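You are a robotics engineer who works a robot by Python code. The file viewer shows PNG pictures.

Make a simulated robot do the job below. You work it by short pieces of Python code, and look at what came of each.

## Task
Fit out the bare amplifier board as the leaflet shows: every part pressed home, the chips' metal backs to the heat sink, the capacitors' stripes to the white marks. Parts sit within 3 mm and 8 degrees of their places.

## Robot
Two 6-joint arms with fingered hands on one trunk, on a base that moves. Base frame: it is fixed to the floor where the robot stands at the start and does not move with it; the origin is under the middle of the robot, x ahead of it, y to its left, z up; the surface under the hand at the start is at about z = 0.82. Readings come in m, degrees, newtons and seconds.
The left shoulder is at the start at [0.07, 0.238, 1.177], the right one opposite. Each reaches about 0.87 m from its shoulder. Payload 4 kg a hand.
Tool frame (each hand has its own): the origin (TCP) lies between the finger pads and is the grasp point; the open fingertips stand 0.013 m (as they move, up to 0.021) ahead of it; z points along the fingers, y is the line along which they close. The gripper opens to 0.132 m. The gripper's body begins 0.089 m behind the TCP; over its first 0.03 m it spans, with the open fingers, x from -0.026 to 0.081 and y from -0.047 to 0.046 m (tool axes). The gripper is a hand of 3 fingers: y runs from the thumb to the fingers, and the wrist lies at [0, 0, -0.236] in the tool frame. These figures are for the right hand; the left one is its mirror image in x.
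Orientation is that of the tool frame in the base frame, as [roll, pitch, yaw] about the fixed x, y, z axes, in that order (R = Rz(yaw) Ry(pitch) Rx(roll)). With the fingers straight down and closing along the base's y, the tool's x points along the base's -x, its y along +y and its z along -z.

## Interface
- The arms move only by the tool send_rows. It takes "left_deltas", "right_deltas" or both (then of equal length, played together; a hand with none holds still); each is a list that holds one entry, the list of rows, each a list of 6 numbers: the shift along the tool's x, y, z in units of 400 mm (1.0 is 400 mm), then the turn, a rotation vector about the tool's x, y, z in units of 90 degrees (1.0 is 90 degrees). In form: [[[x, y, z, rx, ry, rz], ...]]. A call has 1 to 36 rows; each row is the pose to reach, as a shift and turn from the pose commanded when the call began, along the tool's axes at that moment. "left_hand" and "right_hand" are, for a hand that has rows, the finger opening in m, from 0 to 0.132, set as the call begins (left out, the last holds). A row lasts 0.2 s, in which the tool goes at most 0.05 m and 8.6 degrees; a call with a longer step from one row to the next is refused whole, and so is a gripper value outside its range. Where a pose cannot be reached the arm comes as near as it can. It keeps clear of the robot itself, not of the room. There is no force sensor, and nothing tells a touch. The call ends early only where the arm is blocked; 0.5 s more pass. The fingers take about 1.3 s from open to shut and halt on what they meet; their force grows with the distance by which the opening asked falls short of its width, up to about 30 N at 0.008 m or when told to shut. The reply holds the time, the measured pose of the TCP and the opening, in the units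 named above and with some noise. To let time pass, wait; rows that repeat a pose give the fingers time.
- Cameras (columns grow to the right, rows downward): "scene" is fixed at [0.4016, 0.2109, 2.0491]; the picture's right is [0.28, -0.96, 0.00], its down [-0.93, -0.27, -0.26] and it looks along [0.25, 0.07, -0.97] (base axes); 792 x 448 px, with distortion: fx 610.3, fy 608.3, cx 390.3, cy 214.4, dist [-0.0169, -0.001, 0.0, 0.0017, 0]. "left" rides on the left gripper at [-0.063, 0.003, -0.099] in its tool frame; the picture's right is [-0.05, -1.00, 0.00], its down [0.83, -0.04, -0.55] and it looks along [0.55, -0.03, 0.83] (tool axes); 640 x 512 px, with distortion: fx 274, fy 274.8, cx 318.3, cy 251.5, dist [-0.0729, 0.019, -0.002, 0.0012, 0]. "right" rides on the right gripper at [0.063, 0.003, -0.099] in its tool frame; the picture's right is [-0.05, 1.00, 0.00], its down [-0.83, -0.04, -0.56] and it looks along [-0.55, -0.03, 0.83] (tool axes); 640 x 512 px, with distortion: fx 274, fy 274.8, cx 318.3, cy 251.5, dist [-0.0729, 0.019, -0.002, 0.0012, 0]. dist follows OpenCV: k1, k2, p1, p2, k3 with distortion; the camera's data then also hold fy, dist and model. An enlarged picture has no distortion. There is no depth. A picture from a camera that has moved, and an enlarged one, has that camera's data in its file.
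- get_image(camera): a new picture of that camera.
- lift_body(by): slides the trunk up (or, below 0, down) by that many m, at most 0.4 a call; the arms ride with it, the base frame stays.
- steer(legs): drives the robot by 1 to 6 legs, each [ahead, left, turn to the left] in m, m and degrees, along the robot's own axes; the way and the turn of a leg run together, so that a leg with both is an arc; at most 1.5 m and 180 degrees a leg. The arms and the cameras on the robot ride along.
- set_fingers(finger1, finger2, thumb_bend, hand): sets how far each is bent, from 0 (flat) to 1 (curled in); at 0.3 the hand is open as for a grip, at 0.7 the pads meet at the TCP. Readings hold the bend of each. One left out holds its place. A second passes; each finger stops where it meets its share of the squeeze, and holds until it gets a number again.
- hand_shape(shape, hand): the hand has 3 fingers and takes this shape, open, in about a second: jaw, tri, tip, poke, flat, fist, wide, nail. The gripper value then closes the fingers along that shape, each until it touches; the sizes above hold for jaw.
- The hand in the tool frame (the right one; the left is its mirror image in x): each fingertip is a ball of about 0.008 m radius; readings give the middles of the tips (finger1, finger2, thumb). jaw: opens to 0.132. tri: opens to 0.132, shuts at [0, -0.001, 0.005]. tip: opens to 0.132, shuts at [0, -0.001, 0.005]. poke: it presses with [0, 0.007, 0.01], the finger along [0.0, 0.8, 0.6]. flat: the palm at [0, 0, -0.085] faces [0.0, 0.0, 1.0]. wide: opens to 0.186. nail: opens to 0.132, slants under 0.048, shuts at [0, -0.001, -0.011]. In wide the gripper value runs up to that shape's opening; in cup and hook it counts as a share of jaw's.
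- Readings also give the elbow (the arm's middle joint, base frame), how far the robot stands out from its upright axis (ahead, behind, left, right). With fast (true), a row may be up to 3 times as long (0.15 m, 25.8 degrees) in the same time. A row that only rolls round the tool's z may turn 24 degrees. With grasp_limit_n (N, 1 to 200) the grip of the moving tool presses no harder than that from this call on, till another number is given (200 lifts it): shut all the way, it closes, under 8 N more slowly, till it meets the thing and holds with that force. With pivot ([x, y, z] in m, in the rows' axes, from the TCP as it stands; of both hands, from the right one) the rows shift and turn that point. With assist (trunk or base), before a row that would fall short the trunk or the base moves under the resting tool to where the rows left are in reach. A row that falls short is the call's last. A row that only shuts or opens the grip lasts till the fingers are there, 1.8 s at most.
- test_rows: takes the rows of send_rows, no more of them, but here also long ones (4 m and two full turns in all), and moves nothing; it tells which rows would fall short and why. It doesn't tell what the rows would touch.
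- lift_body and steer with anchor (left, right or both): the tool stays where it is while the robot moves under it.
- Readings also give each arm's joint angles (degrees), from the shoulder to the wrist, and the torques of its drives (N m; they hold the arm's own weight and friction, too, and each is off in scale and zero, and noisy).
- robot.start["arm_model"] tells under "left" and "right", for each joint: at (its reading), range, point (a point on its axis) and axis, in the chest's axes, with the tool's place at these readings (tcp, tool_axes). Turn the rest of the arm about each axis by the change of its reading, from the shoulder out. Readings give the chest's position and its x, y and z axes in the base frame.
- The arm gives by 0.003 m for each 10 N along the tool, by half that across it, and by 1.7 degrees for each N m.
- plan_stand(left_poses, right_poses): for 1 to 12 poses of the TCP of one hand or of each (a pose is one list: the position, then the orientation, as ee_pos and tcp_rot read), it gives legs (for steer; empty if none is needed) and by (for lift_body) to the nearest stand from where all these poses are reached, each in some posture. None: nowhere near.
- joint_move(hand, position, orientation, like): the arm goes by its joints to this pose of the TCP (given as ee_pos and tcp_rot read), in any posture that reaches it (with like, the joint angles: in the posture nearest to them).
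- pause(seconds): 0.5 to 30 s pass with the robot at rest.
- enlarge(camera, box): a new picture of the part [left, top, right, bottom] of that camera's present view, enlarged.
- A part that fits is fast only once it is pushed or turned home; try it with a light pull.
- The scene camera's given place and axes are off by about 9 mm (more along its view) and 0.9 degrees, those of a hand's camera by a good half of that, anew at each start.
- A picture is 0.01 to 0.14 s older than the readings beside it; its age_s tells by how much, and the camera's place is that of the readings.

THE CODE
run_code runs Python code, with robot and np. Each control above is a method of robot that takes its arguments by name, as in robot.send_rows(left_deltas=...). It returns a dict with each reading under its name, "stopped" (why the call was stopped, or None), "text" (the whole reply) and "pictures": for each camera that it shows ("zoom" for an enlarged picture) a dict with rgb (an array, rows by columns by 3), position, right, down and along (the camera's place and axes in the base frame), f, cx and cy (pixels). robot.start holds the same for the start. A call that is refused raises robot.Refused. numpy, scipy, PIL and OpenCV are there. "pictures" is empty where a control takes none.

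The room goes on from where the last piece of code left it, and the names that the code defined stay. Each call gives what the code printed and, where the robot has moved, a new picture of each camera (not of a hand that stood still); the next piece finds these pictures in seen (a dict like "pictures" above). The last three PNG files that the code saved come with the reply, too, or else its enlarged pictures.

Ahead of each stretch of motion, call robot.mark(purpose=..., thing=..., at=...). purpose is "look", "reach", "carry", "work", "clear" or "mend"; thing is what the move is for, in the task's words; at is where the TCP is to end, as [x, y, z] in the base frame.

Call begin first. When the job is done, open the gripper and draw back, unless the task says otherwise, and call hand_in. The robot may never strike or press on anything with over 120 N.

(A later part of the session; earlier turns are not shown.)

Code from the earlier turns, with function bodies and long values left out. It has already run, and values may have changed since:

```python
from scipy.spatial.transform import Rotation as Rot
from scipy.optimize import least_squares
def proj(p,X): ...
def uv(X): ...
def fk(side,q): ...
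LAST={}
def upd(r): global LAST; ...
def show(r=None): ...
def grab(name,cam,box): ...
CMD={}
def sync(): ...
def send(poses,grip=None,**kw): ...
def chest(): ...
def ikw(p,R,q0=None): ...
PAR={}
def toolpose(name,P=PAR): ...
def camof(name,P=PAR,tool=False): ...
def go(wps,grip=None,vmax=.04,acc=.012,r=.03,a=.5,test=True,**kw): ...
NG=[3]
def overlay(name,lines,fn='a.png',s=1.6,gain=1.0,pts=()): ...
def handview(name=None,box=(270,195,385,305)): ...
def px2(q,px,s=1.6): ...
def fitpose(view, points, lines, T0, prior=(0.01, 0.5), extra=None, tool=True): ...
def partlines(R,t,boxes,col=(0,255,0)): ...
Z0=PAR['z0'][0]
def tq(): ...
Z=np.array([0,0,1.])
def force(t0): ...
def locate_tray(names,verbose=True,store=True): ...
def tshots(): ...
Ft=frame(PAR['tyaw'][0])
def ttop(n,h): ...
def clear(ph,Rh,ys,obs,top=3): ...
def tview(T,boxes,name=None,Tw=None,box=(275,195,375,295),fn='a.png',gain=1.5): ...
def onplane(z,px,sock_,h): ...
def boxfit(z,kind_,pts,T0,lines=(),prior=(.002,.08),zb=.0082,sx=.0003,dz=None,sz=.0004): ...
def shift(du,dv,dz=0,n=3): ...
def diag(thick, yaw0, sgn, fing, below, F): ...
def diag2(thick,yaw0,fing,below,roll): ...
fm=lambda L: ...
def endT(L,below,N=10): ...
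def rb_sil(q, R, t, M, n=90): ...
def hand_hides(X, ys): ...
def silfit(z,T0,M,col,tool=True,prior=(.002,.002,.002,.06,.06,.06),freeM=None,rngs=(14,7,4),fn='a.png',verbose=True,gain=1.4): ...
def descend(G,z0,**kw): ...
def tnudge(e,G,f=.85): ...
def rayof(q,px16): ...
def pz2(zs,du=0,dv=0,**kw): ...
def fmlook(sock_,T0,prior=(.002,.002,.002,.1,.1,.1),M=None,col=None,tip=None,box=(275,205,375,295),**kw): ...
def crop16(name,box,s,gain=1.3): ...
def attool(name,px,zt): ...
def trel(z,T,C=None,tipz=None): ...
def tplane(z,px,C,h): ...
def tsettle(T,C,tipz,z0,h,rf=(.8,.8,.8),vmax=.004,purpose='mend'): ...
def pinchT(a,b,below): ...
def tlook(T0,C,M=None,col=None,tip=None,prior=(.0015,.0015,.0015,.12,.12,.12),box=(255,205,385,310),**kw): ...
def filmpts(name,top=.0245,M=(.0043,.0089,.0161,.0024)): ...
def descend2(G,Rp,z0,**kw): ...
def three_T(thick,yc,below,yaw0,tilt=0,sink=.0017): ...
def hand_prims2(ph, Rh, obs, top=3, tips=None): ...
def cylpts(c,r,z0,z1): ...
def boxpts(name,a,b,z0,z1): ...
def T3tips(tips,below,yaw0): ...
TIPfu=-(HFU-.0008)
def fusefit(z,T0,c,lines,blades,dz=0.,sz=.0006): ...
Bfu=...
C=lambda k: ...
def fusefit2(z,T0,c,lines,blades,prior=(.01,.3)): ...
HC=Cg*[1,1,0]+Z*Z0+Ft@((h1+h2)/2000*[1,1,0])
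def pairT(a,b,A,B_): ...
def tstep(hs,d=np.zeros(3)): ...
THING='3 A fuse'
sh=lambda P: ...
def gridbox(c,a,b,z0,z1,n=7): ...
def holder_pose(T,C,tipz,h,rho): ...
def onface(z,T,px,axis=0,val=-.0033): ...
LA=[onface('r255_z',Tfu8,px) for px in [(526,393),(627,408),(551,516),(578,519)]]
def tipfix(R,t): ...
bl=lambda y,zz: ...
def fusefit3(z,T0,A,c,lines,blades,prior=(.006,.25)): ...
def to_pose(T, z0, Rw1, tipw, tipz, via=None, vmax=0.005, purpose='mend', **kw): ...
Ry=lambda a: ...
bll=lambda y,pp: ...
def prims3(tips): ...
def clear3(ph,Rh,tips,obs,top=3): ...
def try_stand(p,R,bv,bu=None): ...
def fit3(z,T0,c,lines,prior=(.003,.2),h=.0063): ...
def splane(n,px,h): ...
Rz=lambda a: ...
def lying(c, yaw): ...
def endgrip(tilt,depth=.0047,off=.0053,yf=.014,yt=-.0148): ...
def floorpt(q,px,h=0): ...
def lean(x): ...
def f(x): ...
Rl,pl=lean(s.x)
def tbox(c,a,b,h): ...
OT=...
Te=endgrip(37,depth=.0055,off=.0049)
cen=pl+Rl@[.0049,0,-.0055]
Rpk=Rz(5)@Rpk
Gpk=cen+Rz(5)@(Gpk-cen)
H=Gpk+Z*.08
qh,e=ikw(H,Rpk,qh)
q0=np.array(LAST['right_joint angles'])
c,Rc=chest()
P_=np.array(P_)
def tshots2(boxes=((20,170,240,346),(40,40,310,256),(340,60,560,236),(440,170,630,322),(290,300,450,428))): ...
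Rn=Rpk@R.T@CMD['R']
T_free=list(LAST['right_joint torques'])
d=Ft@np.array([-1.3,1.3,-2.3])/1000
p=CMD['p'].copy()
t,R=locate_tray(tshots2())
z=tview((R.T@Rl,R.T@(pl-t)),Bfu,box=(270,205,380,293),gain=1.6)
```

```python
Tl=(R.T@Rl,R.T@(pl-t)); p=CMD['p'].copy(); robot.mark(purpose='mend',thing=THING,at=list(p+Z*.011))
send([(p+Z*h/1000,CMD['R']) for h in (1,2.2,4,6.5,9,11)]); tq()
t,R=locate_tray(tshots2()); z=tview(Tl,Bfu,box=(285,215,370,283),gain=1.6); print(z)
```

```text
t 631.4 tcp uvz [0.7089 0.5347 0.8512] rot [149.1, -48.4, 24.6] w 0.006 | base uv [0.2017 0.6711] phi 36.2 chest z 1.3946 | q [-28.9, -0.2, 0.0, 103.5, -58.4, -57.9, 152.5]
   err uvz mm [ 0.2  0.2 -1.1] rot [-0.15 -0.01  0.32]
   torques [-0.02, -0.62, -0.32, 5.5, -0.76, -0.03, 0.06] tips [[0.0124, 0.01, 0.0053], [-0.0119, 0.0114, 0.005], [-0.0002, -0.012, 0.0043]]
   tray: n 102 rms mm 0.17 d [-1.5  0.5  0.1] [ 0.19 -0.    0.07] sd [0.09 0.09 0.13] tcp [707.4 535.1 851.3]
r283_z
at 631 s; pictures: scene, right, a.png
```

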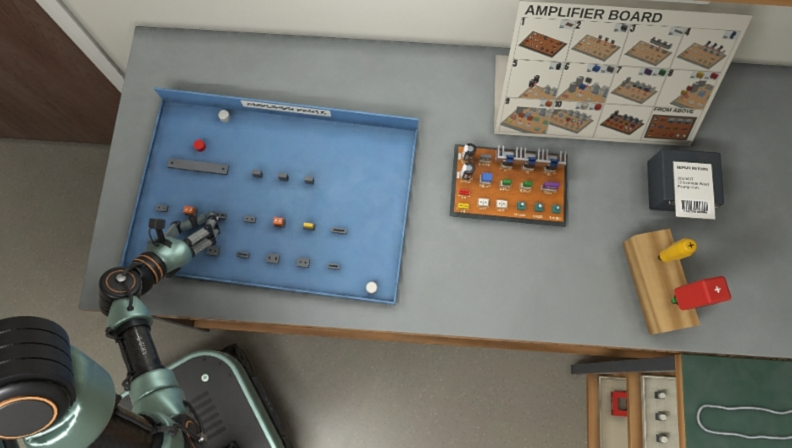

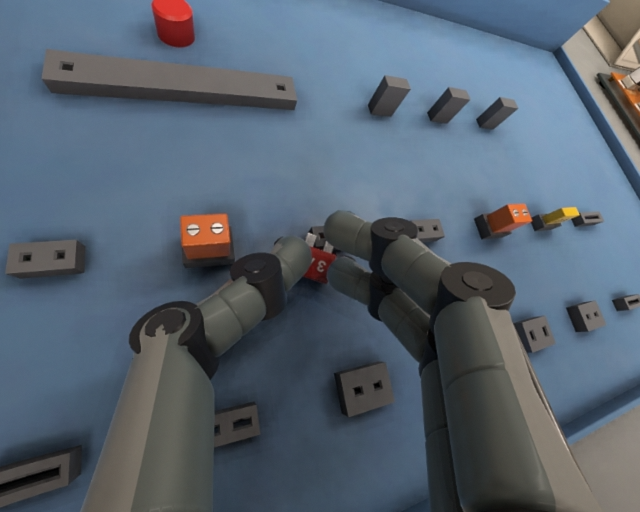

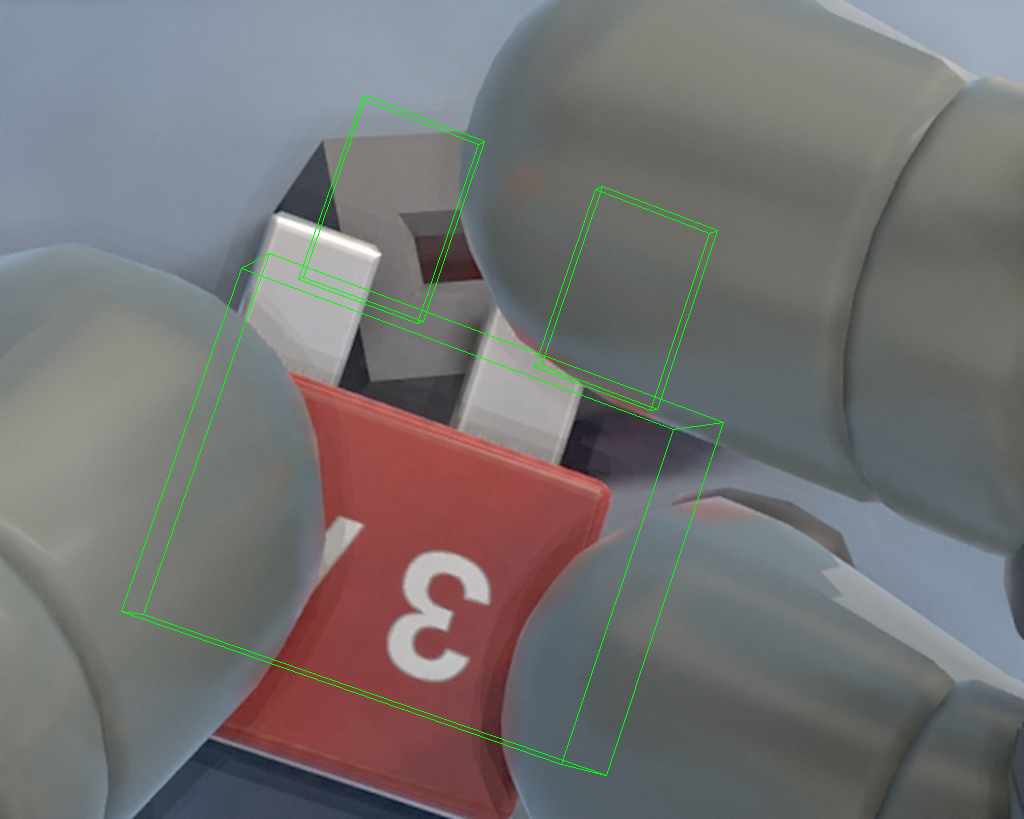

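```python
z=tview((R.T@Rl,R.T@(pl-t)),Bfu,box=(285,215,370,283),gain=1.6)
def plan_end(tilt,dp,yw,h=.0097,dv=0):
    off=(h-(pl[2]-Z0)-dp*np.sin(np.radians(18.1)))/np.cos(np.radians(18.1))
    T=endgrip(tilt,depth=dp,off=off,yf=.0138,yt=-.0146); Rp_=Rl@T[0].T; G_=pl-Rp_@T[1]; cen=pl+Rl@[off,0,-dp]; dR=Rz(yw); return cen+dR@(G_-cen)+Rl@[0,dv,0],dR@Rp_,off
OT2={k:v for k,v in OT.items() if k!='floor'}
for tilt in (37,):
  for dp in (.009,.010,.011):
    for yw in (0,5,10,15):
      G_,R_,off=plan_end(tilt,dp,yw); print(tilt,dp,yw,round(off*1000,1),[(float(a),b,c) for a,b,c in clear(G_,R_,(.0162,.0162,-.0172),OT2)])
```

```text
37 0.009 0 4.2 [(1.2, 't1', 'th dip'), (6.1, 'holder', 'f2 nail')]
37 0.009 5 4.2 [(3.1, 't1', 'th dip'), (4.3, 'holder', 'f2 nail')]
37 0.009 10 4.2 [(2.5, 'holder', 'f2 nail'), (5.6, 't1', 'th dip')]
37 0.009 15 4.2 [(0.8, 'holder', 'f2 nail'), (8.3, 't1', 'th tip')]
37 0.01 0 3.8 [(0.8, 't1', 'th dip'), (5.2, 'holder', 'f2 nail')]
37 0.01 5 3.8 [(2.7, 't1', 'th dip'), (3.4, 'holder', 'f2 nail')]
37 0.01 10 3.8 [(1.6, 'holder', 'f2 nail'), (5.0, 't1', 'th dip')]
37 0.01 15 3.8 [(-0.0, 'holder', 'f2 nail'), (7.8, 't1', 'th dip')]
37 0.011 0 3.5 [(0.6, 't1', 'th dip'), (4.3, 'holder', 'f2 nail')]
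37 0.011 5 3.5 [(2.3, 't1', 'th dip'), (2.6, 'holder', 'f2 nail')]
37 0.011 10 3.5 [(0.9, 'holder', 'f2 nail'), (4.4, 't1', 'th dip')]
37 0.011 15 3.5 [(-0.5, 'holder', 'f2 nail'), (7.1, 't1', 'th dip')]
at 631 s; pictures: a.png
```

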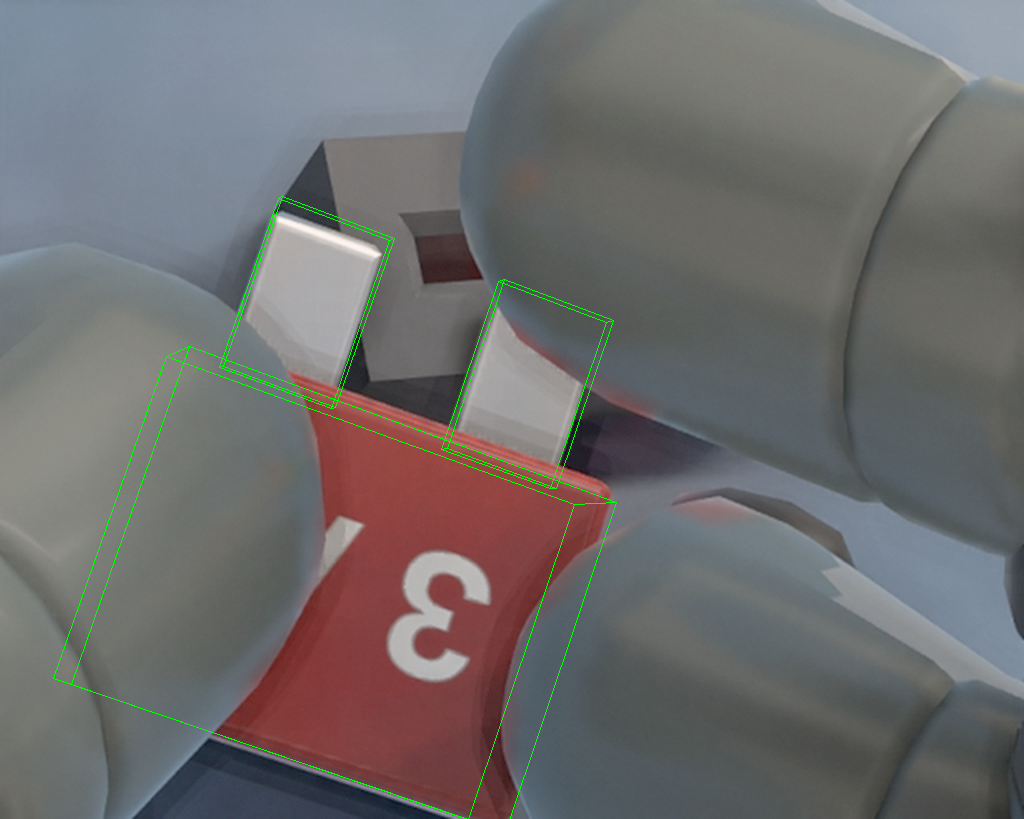

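```python
Gpk,Rpk,off=plan_end(37,.010,4,dv=-.0005); print([(float(a),b,c) for a,b,c in clear(Gpk,Rpk,(.0175,.0175,-.0185),OT2)])
d=Gpk+Z*.0018-t; p=CMD['p']; Rn=Rpk@R.T@CMD['R']; robot.mark(purpose='reach',thing=THING,at=list(Gpk))
poses=[(p+d*np.array([a,a,b]),Rn) for a,b in ((.3,0),(.7,0),(1,.05),(1,.25),(1,.5),(1,.75),(1,.93),(1,1))]
T_free=list(LAST['right_joint torques']); send(poses,grip=.019,grasp_limit_n=15); force(T_free); tq()
t,R=locate_tray(tshots2()); z=tview((R.T@Rl,R.T@(pl-t)),Bfu,box=(270,205,380,293),gain=1.6); print(z)
print('off',(Ft.T@(t-Gpk)*1000).round(1),[(Ft.T@(t+R@np.array(x)-HC)*1000).round(1) for x in LAST['right_fingertips']],[(Rl.T@(t+R@np.array(x)-pl)*1000).round(1) for x in LAST['right_fingertips']])
```

```text
[(1.7, 't1', 'th dip'), (4.2, 'holder', 'f2 nail')]
t 633.4 tcp uvz [0.7133 0.5316 0.8431] rot [149.2, -48.5, 23.1] w 0.0196 | base uv [0.2017 0.6711] phi 36.2 chest z 1.3946 | q [-27.0, 0.5, 0.0, 100.8, -58.4, -58.8, 154.4]
   err uvz mm [-0.7  0.2 -1.5] rot [ 0.13 -0.22  0.17]
   hand pushes with uvz N [ 2.7 -1.4 -2.7]
   torques [0.09, 0.28, -0.34, 4.97, -0.55, -0.09, 0.09] tips [[0.0124, 0.017, 0.0054], [-0.0121, 0.0175, 0.0052], [-0.0001, -0.0195, 0.004]]
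   tray: n 92 rms mm 0.2 d [0.2 0.9 0.1] [ 0.05  0.01 -0.03] sd [0.1  0.1  0.13] tcp [713.5 532.5 843.2]
r284_z
off [0.8 0.5 1.4] [array([-2.5, -0.2, 30.5]), array([-18.6,  -4.3,  12.5]), array([-5.2, 32.1,  9.6])] [array([ 19.1,  -7.7, -30.4]), array([  5.8, -18.5, -12.8]), array([ 4.4, 20.1, -8.1])]
at 633 s; pictures: scene, right, a.png
```

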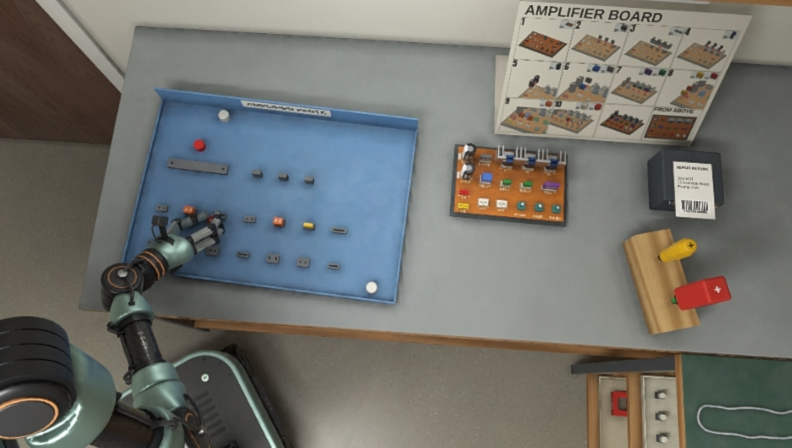

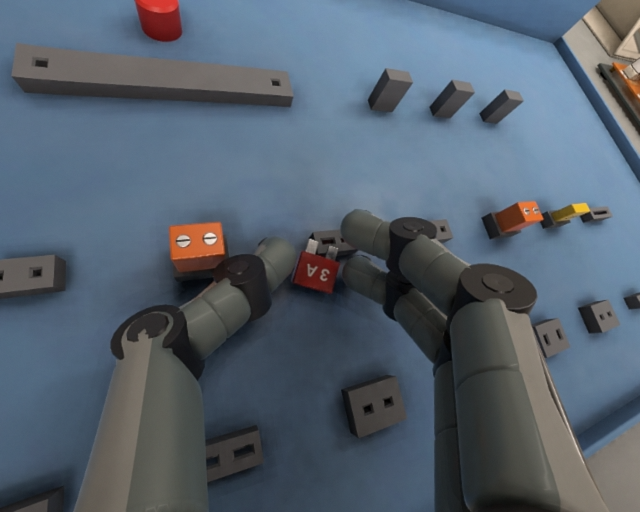

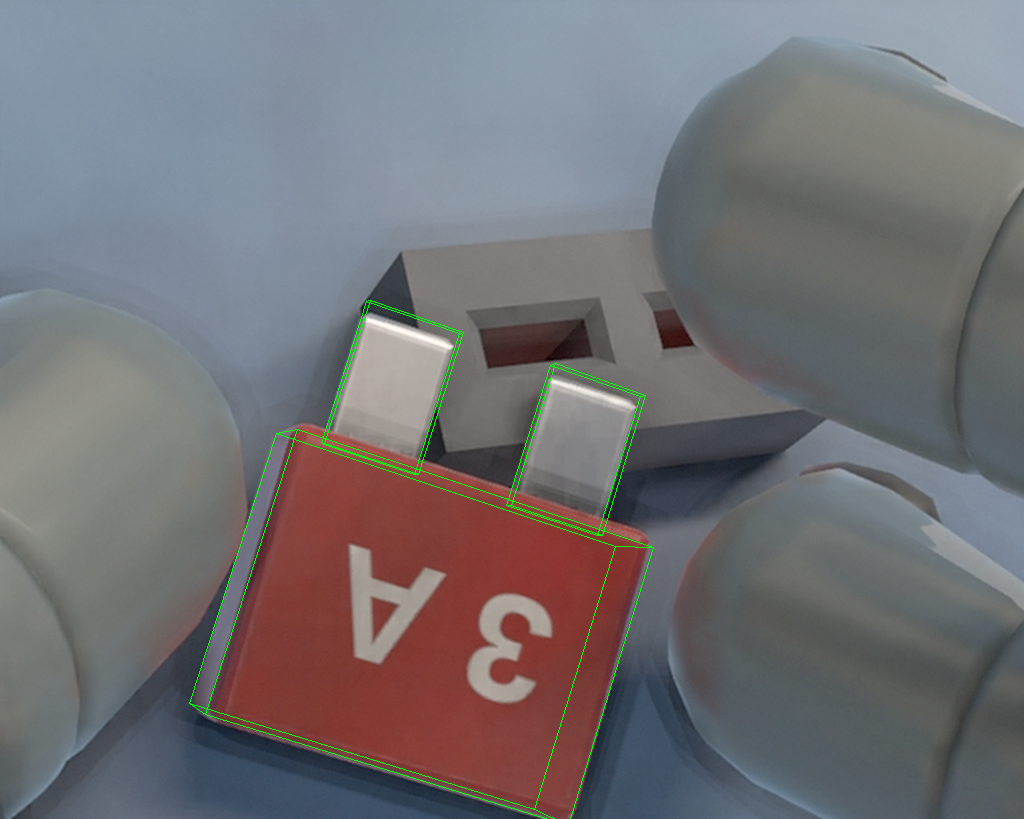

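```python
p=CMD['p'].copy(); d=Ft@np.array([-1.2,-.2,0])/1000
send([(p+d*a-Z*h/1000,CMD['R']) for a,h in ((.5,.3),(1,1.1),(1,1.9),(1,2.3),(1,2.3),(1,2.2),(1,2.0))],grip=.005,grasp_limit_n=9); force(T_free); tq()
t,R=locate_tray(tshots2()); z=tview((R.T@Rl,R.T@(pl-t)),Bfu,box=(270,205,380,293),gain=1.6); print(z)
print('off',(Ft.T@(t-Gpk)*1000).round(1),[(Ft.T@(t+R@np.array(x)-HC)*1000).round(1) for x in LAST['right_fingertips']],[(Rl.T@(t+R@np.array(x)-pl)*1000).round(1) for x in LAST['right_fingertips']])
```

```text
t 635.2 tcp uvz [0.7148 0.5333 0.8413] rot [149.1, -48.2, 23.2] w 0.0094 | base uv [0.2017 0.6711] phi 36.2 chest z 1.3946 | q [-26.9, 0.5, 0.0, 100.7, -58.2, -58.9, 154.0]
   err uvz mm [ 1.9  2.  -1.3] rot [0.   0.06 0.2 ]
   hand pushes with uvz N [-2.1 -1.5 -2.3]
   torques [-2.41, -0.94, -0.38, 4.1, -0.22, -0.52, 0.02] tips [[0.0116, 0.0074, 0.0034], [-0.0118, 0.016, 0.0056], [-0.0002, -0.0121, 0.0042]]
   tray: n 99 rms mm 0.18 d [-1.3 -0.1  1.1] [ 0.05 -0.    0.  ] sd [0.1  0.09 0.13] tcp [713.5 533.2 842.4]
r285_z
off [0.7 1.2 0.6] [array([-2.9, 10. , 27. ]), array([-18. ,  -2.3,  11.2]), array([-6.5, 25.9, 11.1])] [array([ 17.2,   1.2, -24.7]), array([  4.7, -16.5, -12.2]), array([  5.3,  13.9, -10. ])]
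at 635 s; pictures: scene, right, a.png
```

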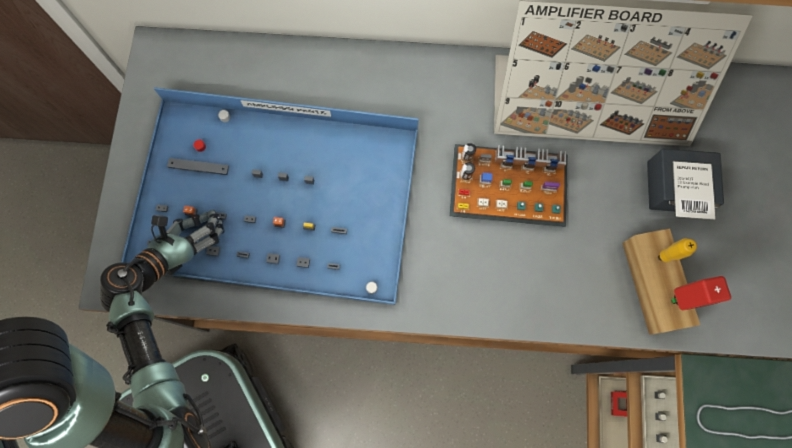

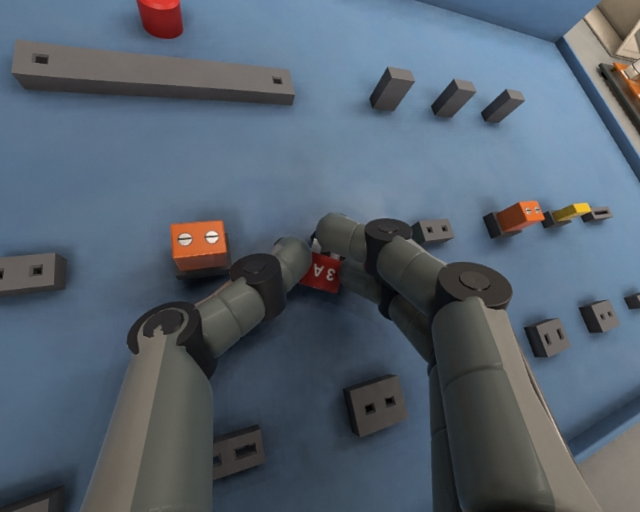

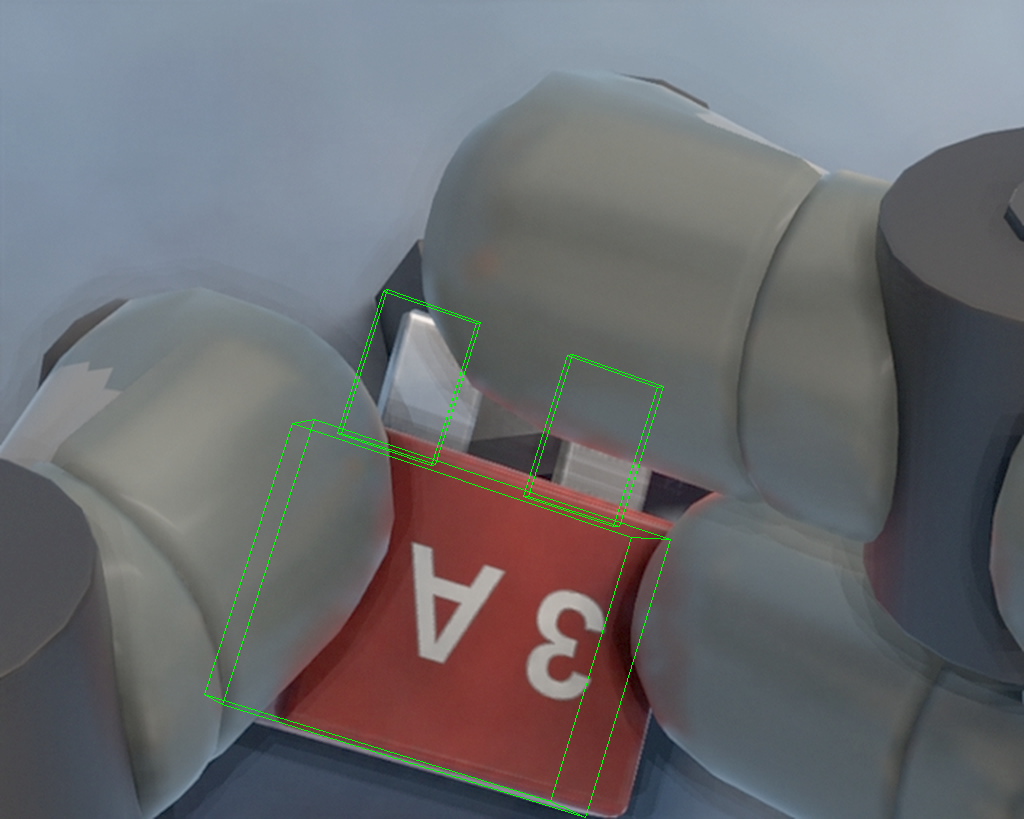

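```python
LB=[x*[-1,-1,1] for x in LA]
def fusefit4(z,T0,A,c,lines,blades,prior=(.003,.15)):
    P=[(X,px) for X,px in zip(LB,A) if px]+[(C(k),px) for k,px in c.items()]+[((.0005,y,TIPfu),px) for y,px in zip((.0075,.0025,-.0025,-.0075),blades) if px]
    T=fitpose(z,P,[(C(k1),C(k2),px) for k1,k2,pp in lines for px in pp],T0,prior=prior)
    print(T[0].round(2),[(T[0].T@(np.array(x)-T[1])*1000).round(1) for x in LAST['right_fingertips']]); return T
t4,R4=toolpose('r284_z')
Tr=fusefit4('r284_z',(R4.T@Rl,R4.T@(pl-t4)),[(347,543),(446,571),(354,656),(381,665)],{'b++':(301,421),'b+-':(651,535),'t++':(203,712)},[('t++','t+-',[(400,772),(550,817)])],[(367,311),(457,340),(553,375),(638,403)])
print('shift of the model',(Rl.T@(t4+R4@Tr[1]-pl)*1000).round(1),np.degrees(Rot.from_matrix(Rl.T@R4@Tr[0]).as_rotvec()).round(1))
Tl=fusefit4(z,(R.T@Rl,R.T@(pl-t)),[(410,542),(504,570),(418,654),(443,662)],{'t+-':(628,820)},[('t++','t+-',[(258,722),(590,812)]),('b++','b+-',[(392,431),(665,519)])],[(413,309),None,None,None])
print('shift',(Rl.T@(t+R@Tl[1]-pl)*1000).round(1),np.degrees(Rot.from_matrix(Rl.T@R@Tl[0]).as_rotvec()).round(1))
```

```text
res [ 2.1 -0.   0.9  1.6 -1.8  1.1 -2.3  0.5 -2.1  0.   1.5  2.1  2.2 -1.7 -1.  -0.7  0.4  0.6 -1.7 -1.3  1.   0.   1.6  0.8  0.2  0.1 -0.4  0.1 -0.9
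 -0.2]
t mm [-16.2  -4.8   1.2] sd [0.4 0.1 0.6] rot sd [0.7 0.9 0.6]
[[ 0.66  0.4  -0.64]
 [ 0.24 -0.92 -0.32]
 [-0.71  0.05 -0.7 ]] [array([ 19.8,  -0.1, -23.1]), array([  4.9, -17.1, -12.4]), array([  6.7,  13.1, -10. ])]
shift of the model [ 1.3 -0.   0.2] [-0.3  7.7  2.8]
res [ 0.9  1.   0.8  1.7 -2.1  3.3 -2.1  2.9  2.1 -0.6 -1.  -3.1  5.3  2.5 -0.8 -1.6  0.   0.7 -0.4  0.9 -0.5  0.3]
t mm [-16.2  -2.2   1.2] sd [0.4 0.1 0.5] rot sd [1.1 0.9 0.8]
[[ 0.59  0.46 -0.66]
 [ 0.37 -0.88 -0.29]
 [-0.72 -0.07 -0.69]] [array([ 18.3,   4.2, -22.7]), array([  6. , -14.4, -11.2]), array([ 3.6, 15.9, -9.8])]
shift [ 1.4 -1.9 -0.1] [ 1.2  6.9 -5.2]
at 635 s; pictures: none, as the robot has not moved
```

```python
Tl=(R.T@Rl,R.T@(pl+Rl@[.0005,-.0018,0]-t)); p=CMD['p'].copy(); robot.mark(purpose='mend',thing=THING,at=list(p+Z*.011))
send([(p+Z*h/1000,CMD['R']) for h in (1,2.5,5,8,11)]); tq()
t,R=locate_tray(tshots2()); z=tview(Tl,Bfu,box=(285,215,375,297),gain=1.6); print(z)
```

```text
t 636.6 tcp uvz [0.7144 0.5314 0.8528] rot [149.3, -48.0, 23.1] w 0.0046 | base uv [0.2017 0.6711] phi 36.2 chest z 1.3946 | q [-27.7, 0.6, 0.0, 103.2, -57.0, -59.9, 152.3]
   err uvz mm [ 1.5  0.2 -0.8] rot [0.09 0.29 0.25]
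   torques [-0.37, 0.38, -0.2, 5.74, -0.77, -0.08, 0.07] tips [[0.0114, 0.009, 0.0055], [-0.0121, 0.0102, 0.0051], [-0.0003, -0.0102, 0.0044]]
   tray: n 92 rms mm 0.18 d [-1.9  0.3 -0.5] [ 0.05 -0.03 -0.07] sd [0.1  0.11 0.15] tcp [712.4 531.8 852.3]
r286_z
at 637 s; pictures: scene, right, a.png
```

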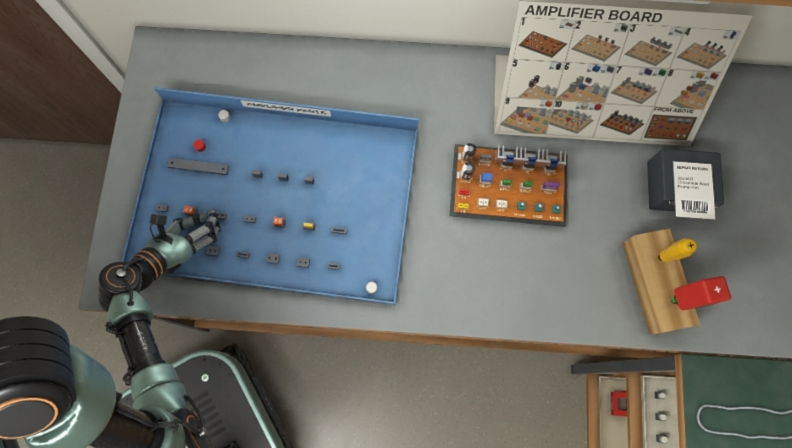

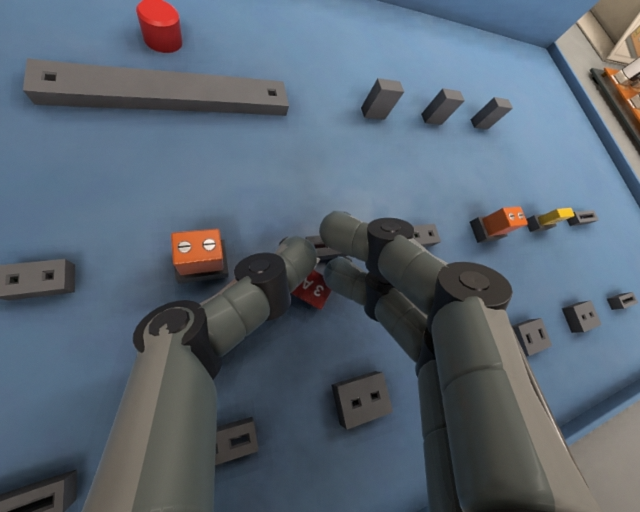

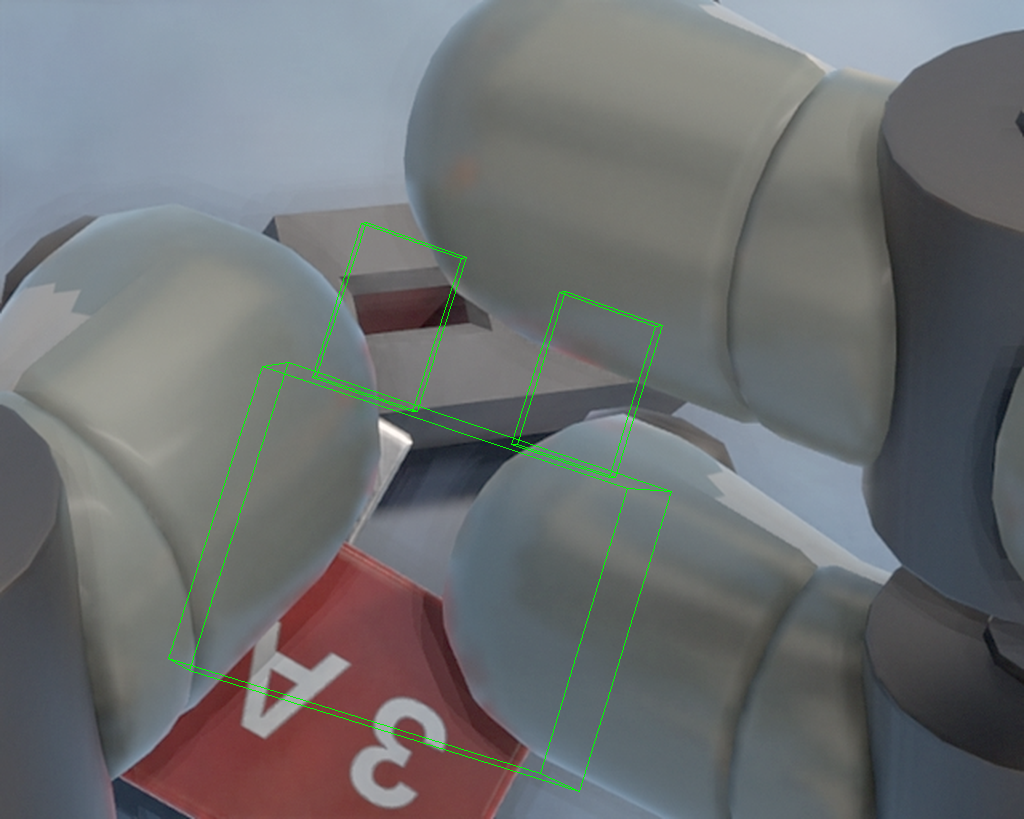

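```python
grab(z,'right',[275,240,355,320]); overlay(z,[],'a.png',gain=1.7)
```

```text
at 637 s; pictures: a.png
```

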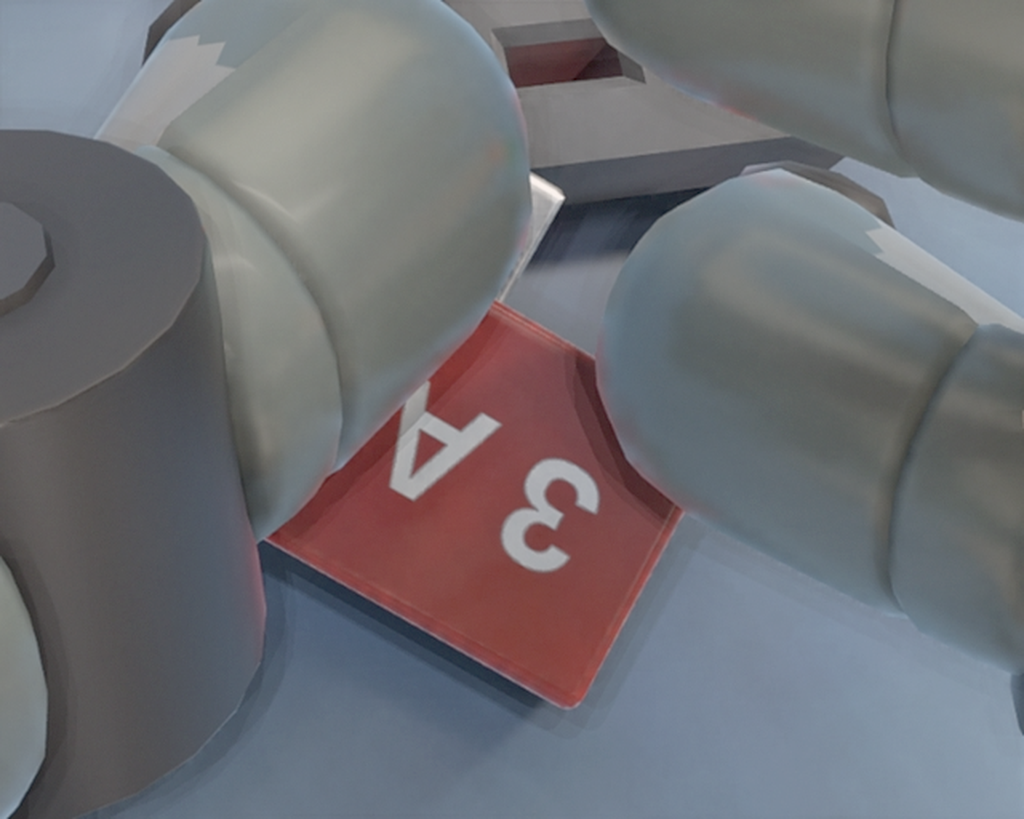

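```python
def flatfit(z,pts,x0,h=.0033,lines=()):
    q=camof(z)
    def pose(x): return Ft@Rz(x[2])@Ry(-90),HC+Ft@[x[0],x[1],h]
    def f(x):
        R,p=pose(x); r=[proj(q,p+R@np.array(X))[0]-px2(q,px) for X,px in pts]
        for A,B_,px in lines:
            a,b=proj(q,np.array([p+R@np.array(A),p+R@np.array(B_)])); d=(b-a)/np.linalg.norm(b-a); e=px2(q,px)-a; r.append([d[0]*e[1]-d[1]*e[0]])
        return np.concatenate(r)
    s=least_squares(f,x0,x_scale=[.001,.001,3]); print(s.x.round(4),s.fun.round(1)); return (*pose(s.x),s.x)
Rl,pl,xl=flatfit(z,[(LB[1],(502,425)),(LB[2],(389,484)),(LB[3],(414,501)),(C('t+-'),(573,713)),((.0005,.0025,TIPfu),(566,195))],[-.028,.02,-40],lines=[(C('t++'),C('t+-'),(275,543)),(C('b++'),C('b+-'),(500,302)),(C('t+-'),C('b+-'),(680,518))])
overlay(z,partlines(Rl,pl,Bfu),'a.png',gain=1.7)
for k in ('t++','t+-','b++','b+-'): print(k,(Ft.T@(pl+Rl@np.array(C(k))-HC)*1000).round(1))
for y in (.0075,-.0075): print((Ft.T@(pl+Rl@[0,y,TIPfu]-HC)*1000).round(1))
print({k:(Ft.T@(ttop(k[2:],0)-HC)*1000).round(0) for k in PAR if k.startswith('c_')})
```

```text
[ -0.0251   0.0183 -41.2099] [ 0.5  1.2 -0.3  0.1 -0.9 -1.7  4.  -3.6 -6.  12.4 11.9 -5.6  2.3]
t++ [-18.9  25.3   6.6]
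t+- [-31.3  11.2   6.6]
b++ [-8.  15.7  6.6]
b+- [-20.3   1.6   6.6]
[-3.8  9.5  3.3]
[-13.7  -1.7   3.3]
{'c_chip1': array([-75., 124.,   0.]), 'c_bridge': array([-75.,  62.,   0.]), 'c_capA': array([-75.,  -0.,   0.]), 'c_chip2': array([-76., -62.,   0.]), 'c_relay': array([ -76., -124.,    0.]), 'c_capB': array([ -76., -186.,    0.]), 'c_chip3': array([ -76., -248.,    0.]), 'c_g1': array([  1., 124.,   0.]), 'c_t1': array([ 0., 62.,  0.]), 'c_f3': array([-0., -0.,  0.]), 'c_g2': array([ -0., -62.,   0.]), 'c_t2': array([  -1., -124.,    0.]), 'c_f1': array([  -1., -186.,    0.]), 'c_tone': array([  -1., -248.,    0.]), 'c_c1': array([104., -62.,   0.]), 'c_c2': array([ 101., -117.,    0.]), 'c_c3': array([  99., -172.,    0.]), 'c_sink': array([107.,  71.,   0.]), 'c_red': array([152.,  67.,   0.]), 'c_w1': array([223.,  31.,   0.]), 'c_w2': array([-109., -327.,    0.]), 'c_IC1': array([ 178., -578.,    0.]), 'c_IC2': array([ 179., -623.,    0.]), 'c_IC3': array([ 181., -668.,    0.]), 'c_SH1': array([ 195., -567.,    0.]), 'c_SH2': array([ 198., -677.,    0.]), 'c_FM1': array([ 138., -579.,    0.]), 'c_FM2': array([ 139., -621.,    0.]), 'c_CP1': array([ 190., -495.,    0.]), 'c_CP2': array([ 148., -497.,    0.]), 'c_BR': array([ 187., -531.,    0.]), 'c_RL': array([ 143., -537.,    0.]), 'c_TN': array([ 140., -669.,    0.]), 'c_F3': array([ 109., -496.,    0.]), 'c_F1': array([  79., -496.,    0.]), 'c_O1': array([  93., -536.,    0.]), 'c_O2': array([  94., -574.,    0.]), 'c_BD': array([ 142., -589.,    0.])}
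at 637 s; pictures: a.png
```

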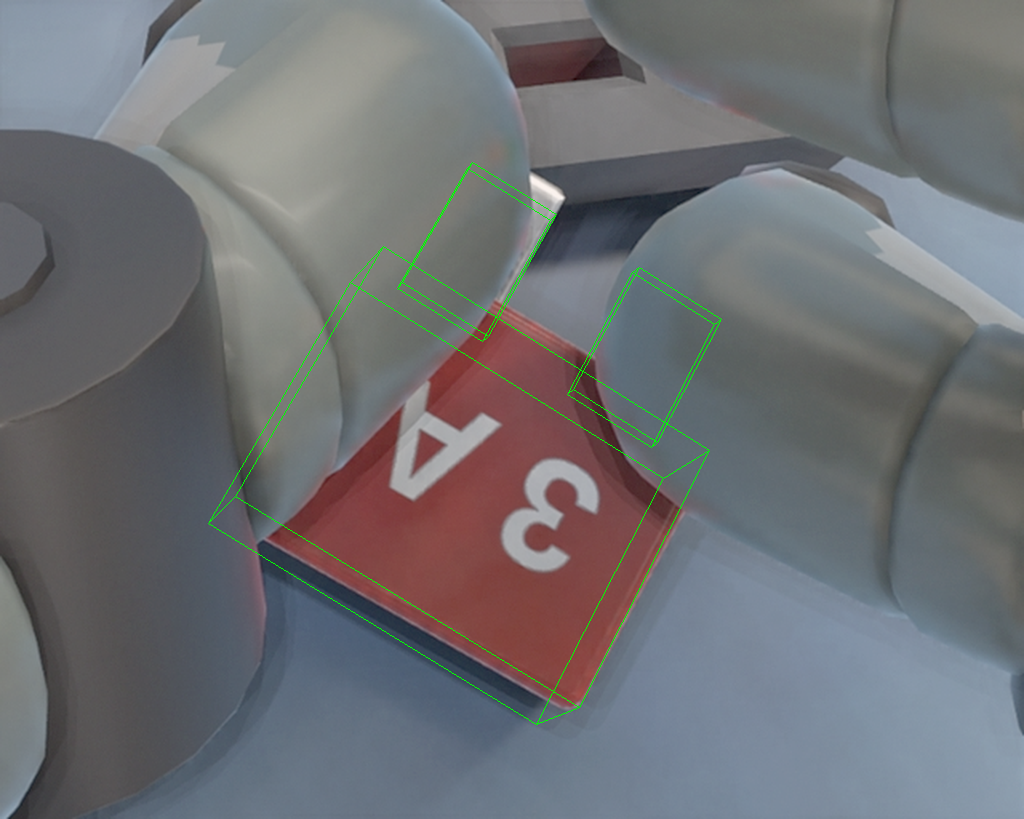

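```python
def leanfit(z,pts,x0,lines=()):
    q=camof(z)
    def f(x):
        R,p=lean(x); r=[proj(q,p+R@np.array(X))[0]-px2(q,px) for X,px in pts]
        for A,B_,px in lines:
            a,b=proj(q,np.array([p+R@np.array(A),p+R@np.array(B_)])); d=(b-a)/np.linalg.norm(b-a); e=px2(q,px)-a; r.append([d[0]*e[1]-d[1]*e[0]])
        return np.concatenate(r)
    s=least_squares(f,x0,x_scale=[.001,.001,3,3]); print(s.x.round(4),s.fun.round(1)); return (*lean(s.x),s.x)
Rl,pl,xl=leanfit(z,[(LB[1],(502,425)),(LB[2],(389,484)),(LB[3],(414,501)),(C('t+-'),(573,713)),((.0005,.0025,TIPfu),(566,195))],[-.026,.018,-40,12],lines=[(C('t++'),C('t+-'),(275,543)),(C('b++'),C('b+-'),(500,302)),(C('t+-'),C('b+-'),(680,518))])
overlay(z,partlines(Rl,pl,Bfu),'a.png',gain=1.7)
for k in ('t++','t+-','b++','b+-'): print(k,(Ft.T@(pl+Rl@np.array(C(k))-HC)*1000).round(1))
for y in (.0075,.0025,-.0075): print((Ft.T@(pl+Rl@[0,y,TIPfu]-HC)*1000).round(1))
```

```text
[ -0.0249   0.0181 -40.0826   9.4906] [ 0.8  1.  -2.5  3.2 -2.8  1.2  2.2 -1.7  1.4 -0.7  5.1 -2.2  0.7]
t++ [-19.3  25.6   6.3]
t+- [-31.4  11.3   6.3]
b++ [-8.3 16.4  8.7]
b+- [-20.4   2.    8.7]
[-3.7 10.   6.6]
[-6.9  6.2  6.6]
[-13.3  -1.5   6.6]
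at 637 s; pictures: a.png
```

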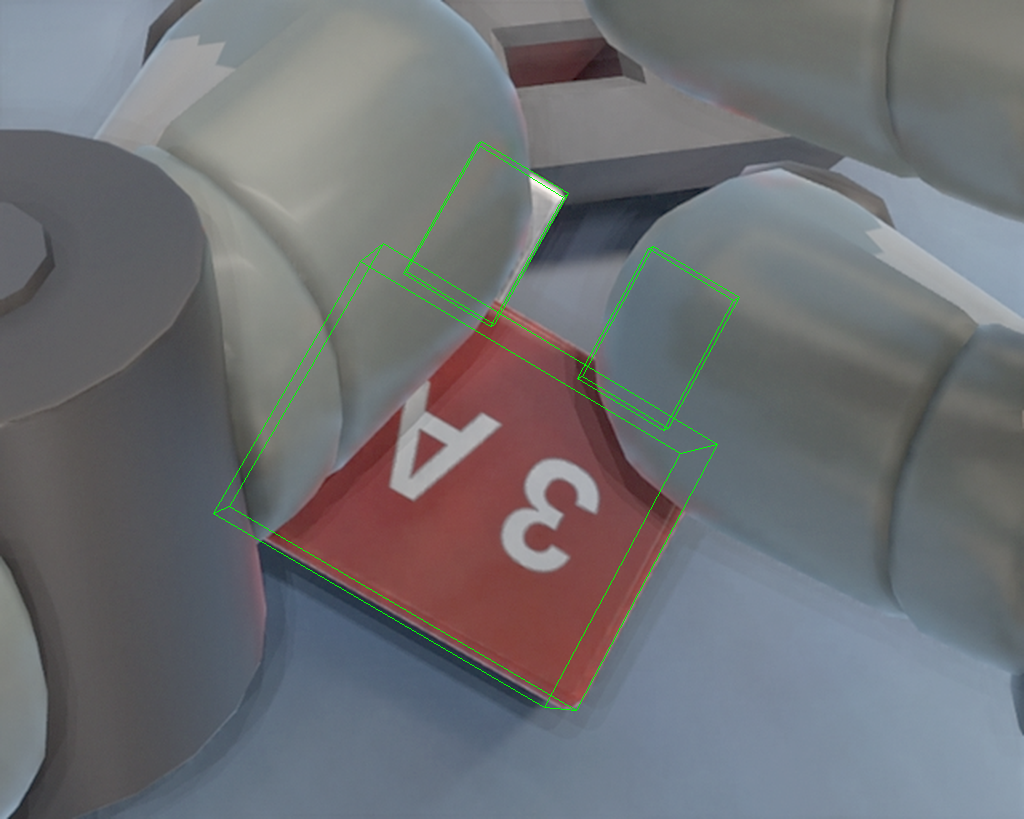

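```python
def Rvert(az):   # tool z down, tool x toward the tray azimuth az
    x=Ft@Rz(az)@[1,0,0]; return np.stack([x,np.cross(-Z,x),-Z],1)
cen=pl+Rl@[0,0,-.008]; H=cen*[1,1,0]+Z*(Z0+.05); Rv=Rvert(-40); print(ikw(H,Rv)[0].round(0))
robot.mark(purpose='mend',thing=THING,at=list(H))
go([(CMD['p']+Z*.02,CMD['R']),(H,Rv)],vmax=.03,acc=.008,a=0,r=.01)
upd(robot.hand_shape(shape='nail',hand='right')); tq(); print(LAST['right_bend'],LAST['right_gripper_width'])
send([(H-Z*h,Rv) for h in (.002,.006,.011,.016,.02,.022)],grip=.03,grasp_limit_n=20); tq(); print(LAST['right_bend'])
t,R=locate_tray(tshots2()); z=tview((R.T@Rl,R.T@(pl-t)),Bfu,box=(220,160,420,320),gain=1.6); print(z)
```

```text
[-15.  40.   0. 104.  40. -88. 172.]
right hand would fall short: row 11, 12, 13, 14 (row 11: joint 6 at its end (1 is at the shoulder); short by 0.002 m and 5.0 degrees; another posture of the arm reaches the last pose; with assist the robot looks for a place from which the rows are in reach)
right fingertips at the last pose, as now bent (base frame): [[0.595, 0.645, 0.869], [0.574, 0.656, 0.869], [0.594, 0.667, 0.87]]
Traceback (most recent call last):
  File "code357", line 5, in <module>
    go([(CMD['p']+Z*.02,CMD['R']),(H,Rv)],vmax=.03,acc=.008,a=0,r=.01)
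    ~~^^^^^^^^^^^^^^^^^^^^^^^^^^^^^^^^^^^^^^^^^^^^^^^^^^^^^^^^^^^^^^^^
  File "code29", line 28, in go
    if 'short' in t: print(t); raise RuntimeError('not in reach')
                               ^^^^^^^^^^^^^^^^^^^^^^^^^^^^^^^^^^
RuntimeError: not in reach
at 637 s; pictures: scene
```

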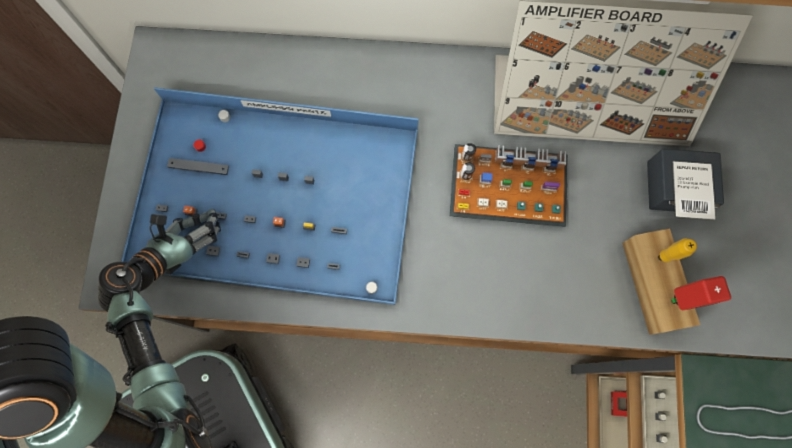

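```python
Rv=Rvert(-12); print(ikw(H,Rv)[0].round(0))
go([(CMD['p']+Z*.02,CMD['R']),(H,Rv)],vmax=.03,acc=.008,a=0,r=.01)
upd(robot.hand_shape(shape='nail',hand='right')); tq(); print(LAST['right_bend'],LAST['right_gripper_width'])
send([(H-Z*h,Rv) for h in (.001,.003,.006,.009,.011,.012)],grip=.026,grasp_limit_n=20); tq(); print(LAST['right_bend'])
t,R=locate_tray(tshots2()); z=tview((R.T@Rl,R.T@(pl-t)),Bfu,box=(220,160,420,320),gain=1.6); print(z)
```

```text
[-19.  43.   0. 108.  40. -85. 152.]
t 640.1 tcp uvz [0.7081 0.5301 0.8714] rot [180.0, -0.1, -1.7] w 0.0047 | base uv [0.2017 0.6711] phi 36.2 chest z 1.3946 | q [-20.1, 43.8, 0.0, 108.6, 40.7, -83.7, 151.9]
   err uvz mm [ 2.  -0.  -3.2] rot [-0.02 -0.1   0.38]
   torques [2.8, 7.33, -0.38, 4.26, -0.1, -0.09, 0.08] tips [[0.0122, 0.068, 0.0082], [-0.0123, 0.0714, 0.0066], [0.0002, -0.0711, 0.006]]
[0.33, 0.31, 0.32] 0.1316
t 642.7 tcp uvz [0.7056 0.5304 0.8611] rot [180.0, -0.1, -1.7] w 0.0437 | base uv [0.2017 0.6711] phi 36.2 chest z 1.3946 | q [-19.6, 41.5, 0.0, 106.9, 38.8, -83.2, 150.2]
   err uvz mm [-0.5  0.3 -1.5] rot [-0.02 -0.1   0.38]
   torques [3.17, 6.94, -0.39, 4.14, -0.2, -0.11, 0.02] tips [[0.013, 0.0226, -0.0097], [-0.0117, 0.0233, -0.01], [-0.0007, -0.0322, -0.0085]]
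[0.66, 0.66, 0.42]
   tray: n 116 rms mm 0.2 d [-1.3  0.7 -0.6] [-0.    0.    0.01] sd [0.07 0.09 0.07] tcp [704.3 531.1 860.5]
r287_z
at 643 s; pictures: scene, right, a.png
```

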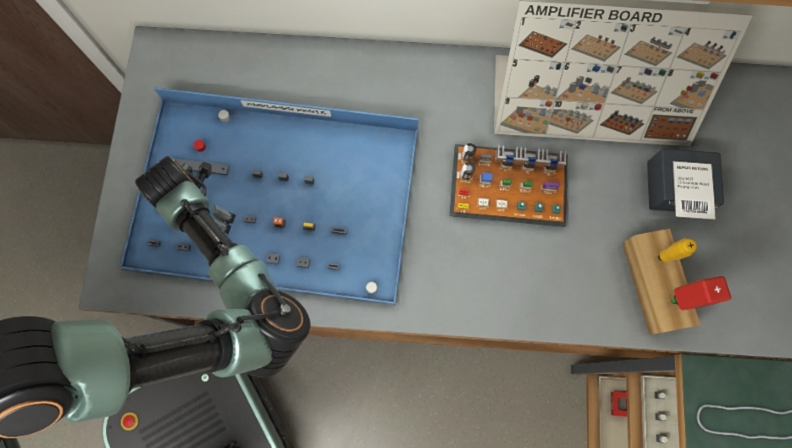

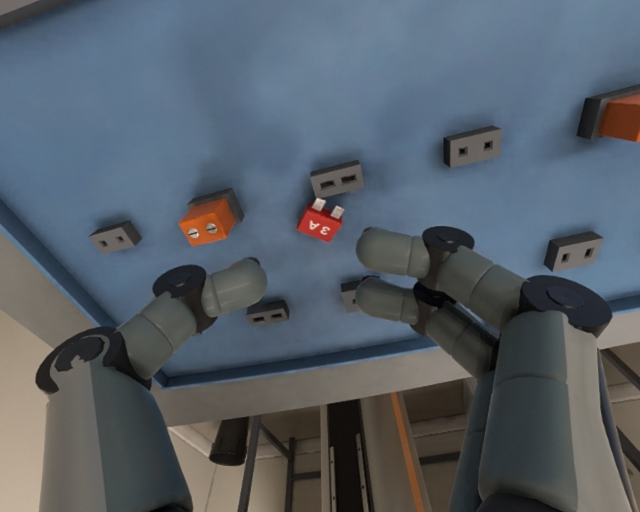

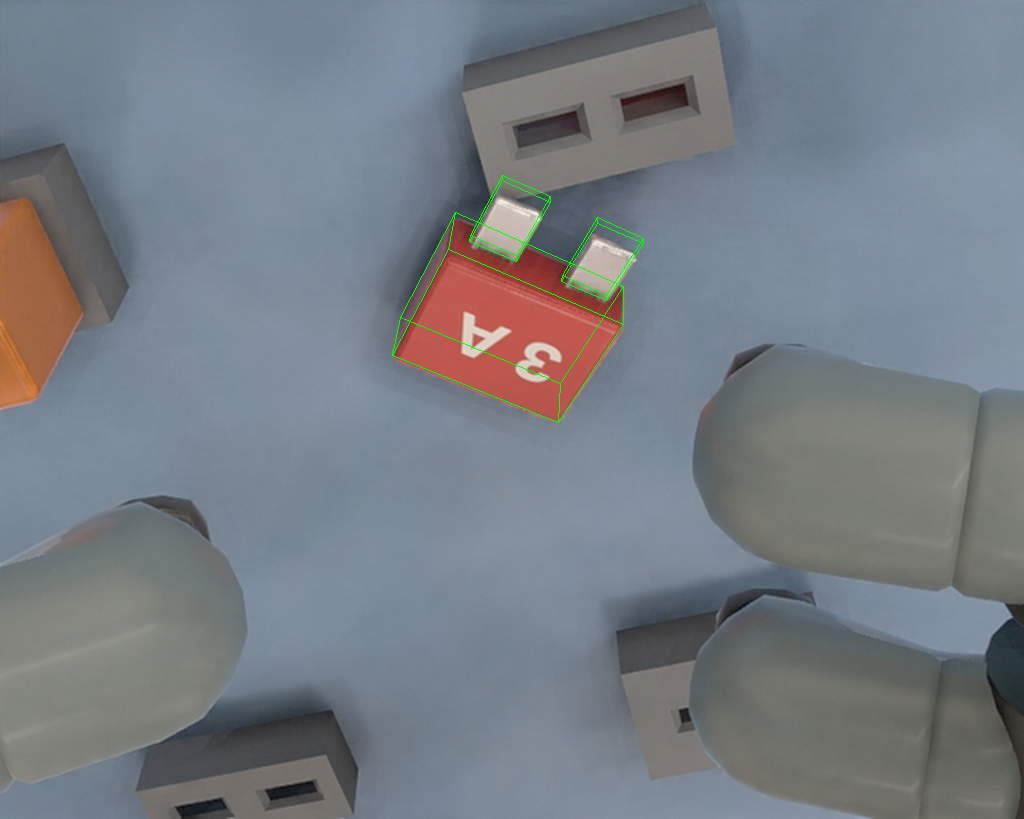

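```python
grab(z,'right',[285,185,365,249]); overlay(z,[],'a.png',gain=1.6)
grab('nl','right',[205,220,395,372]); overlay('nl',[],'b.png',gain=1.8)
```

```text
at 643 s; pictures: a.png, b.png
```

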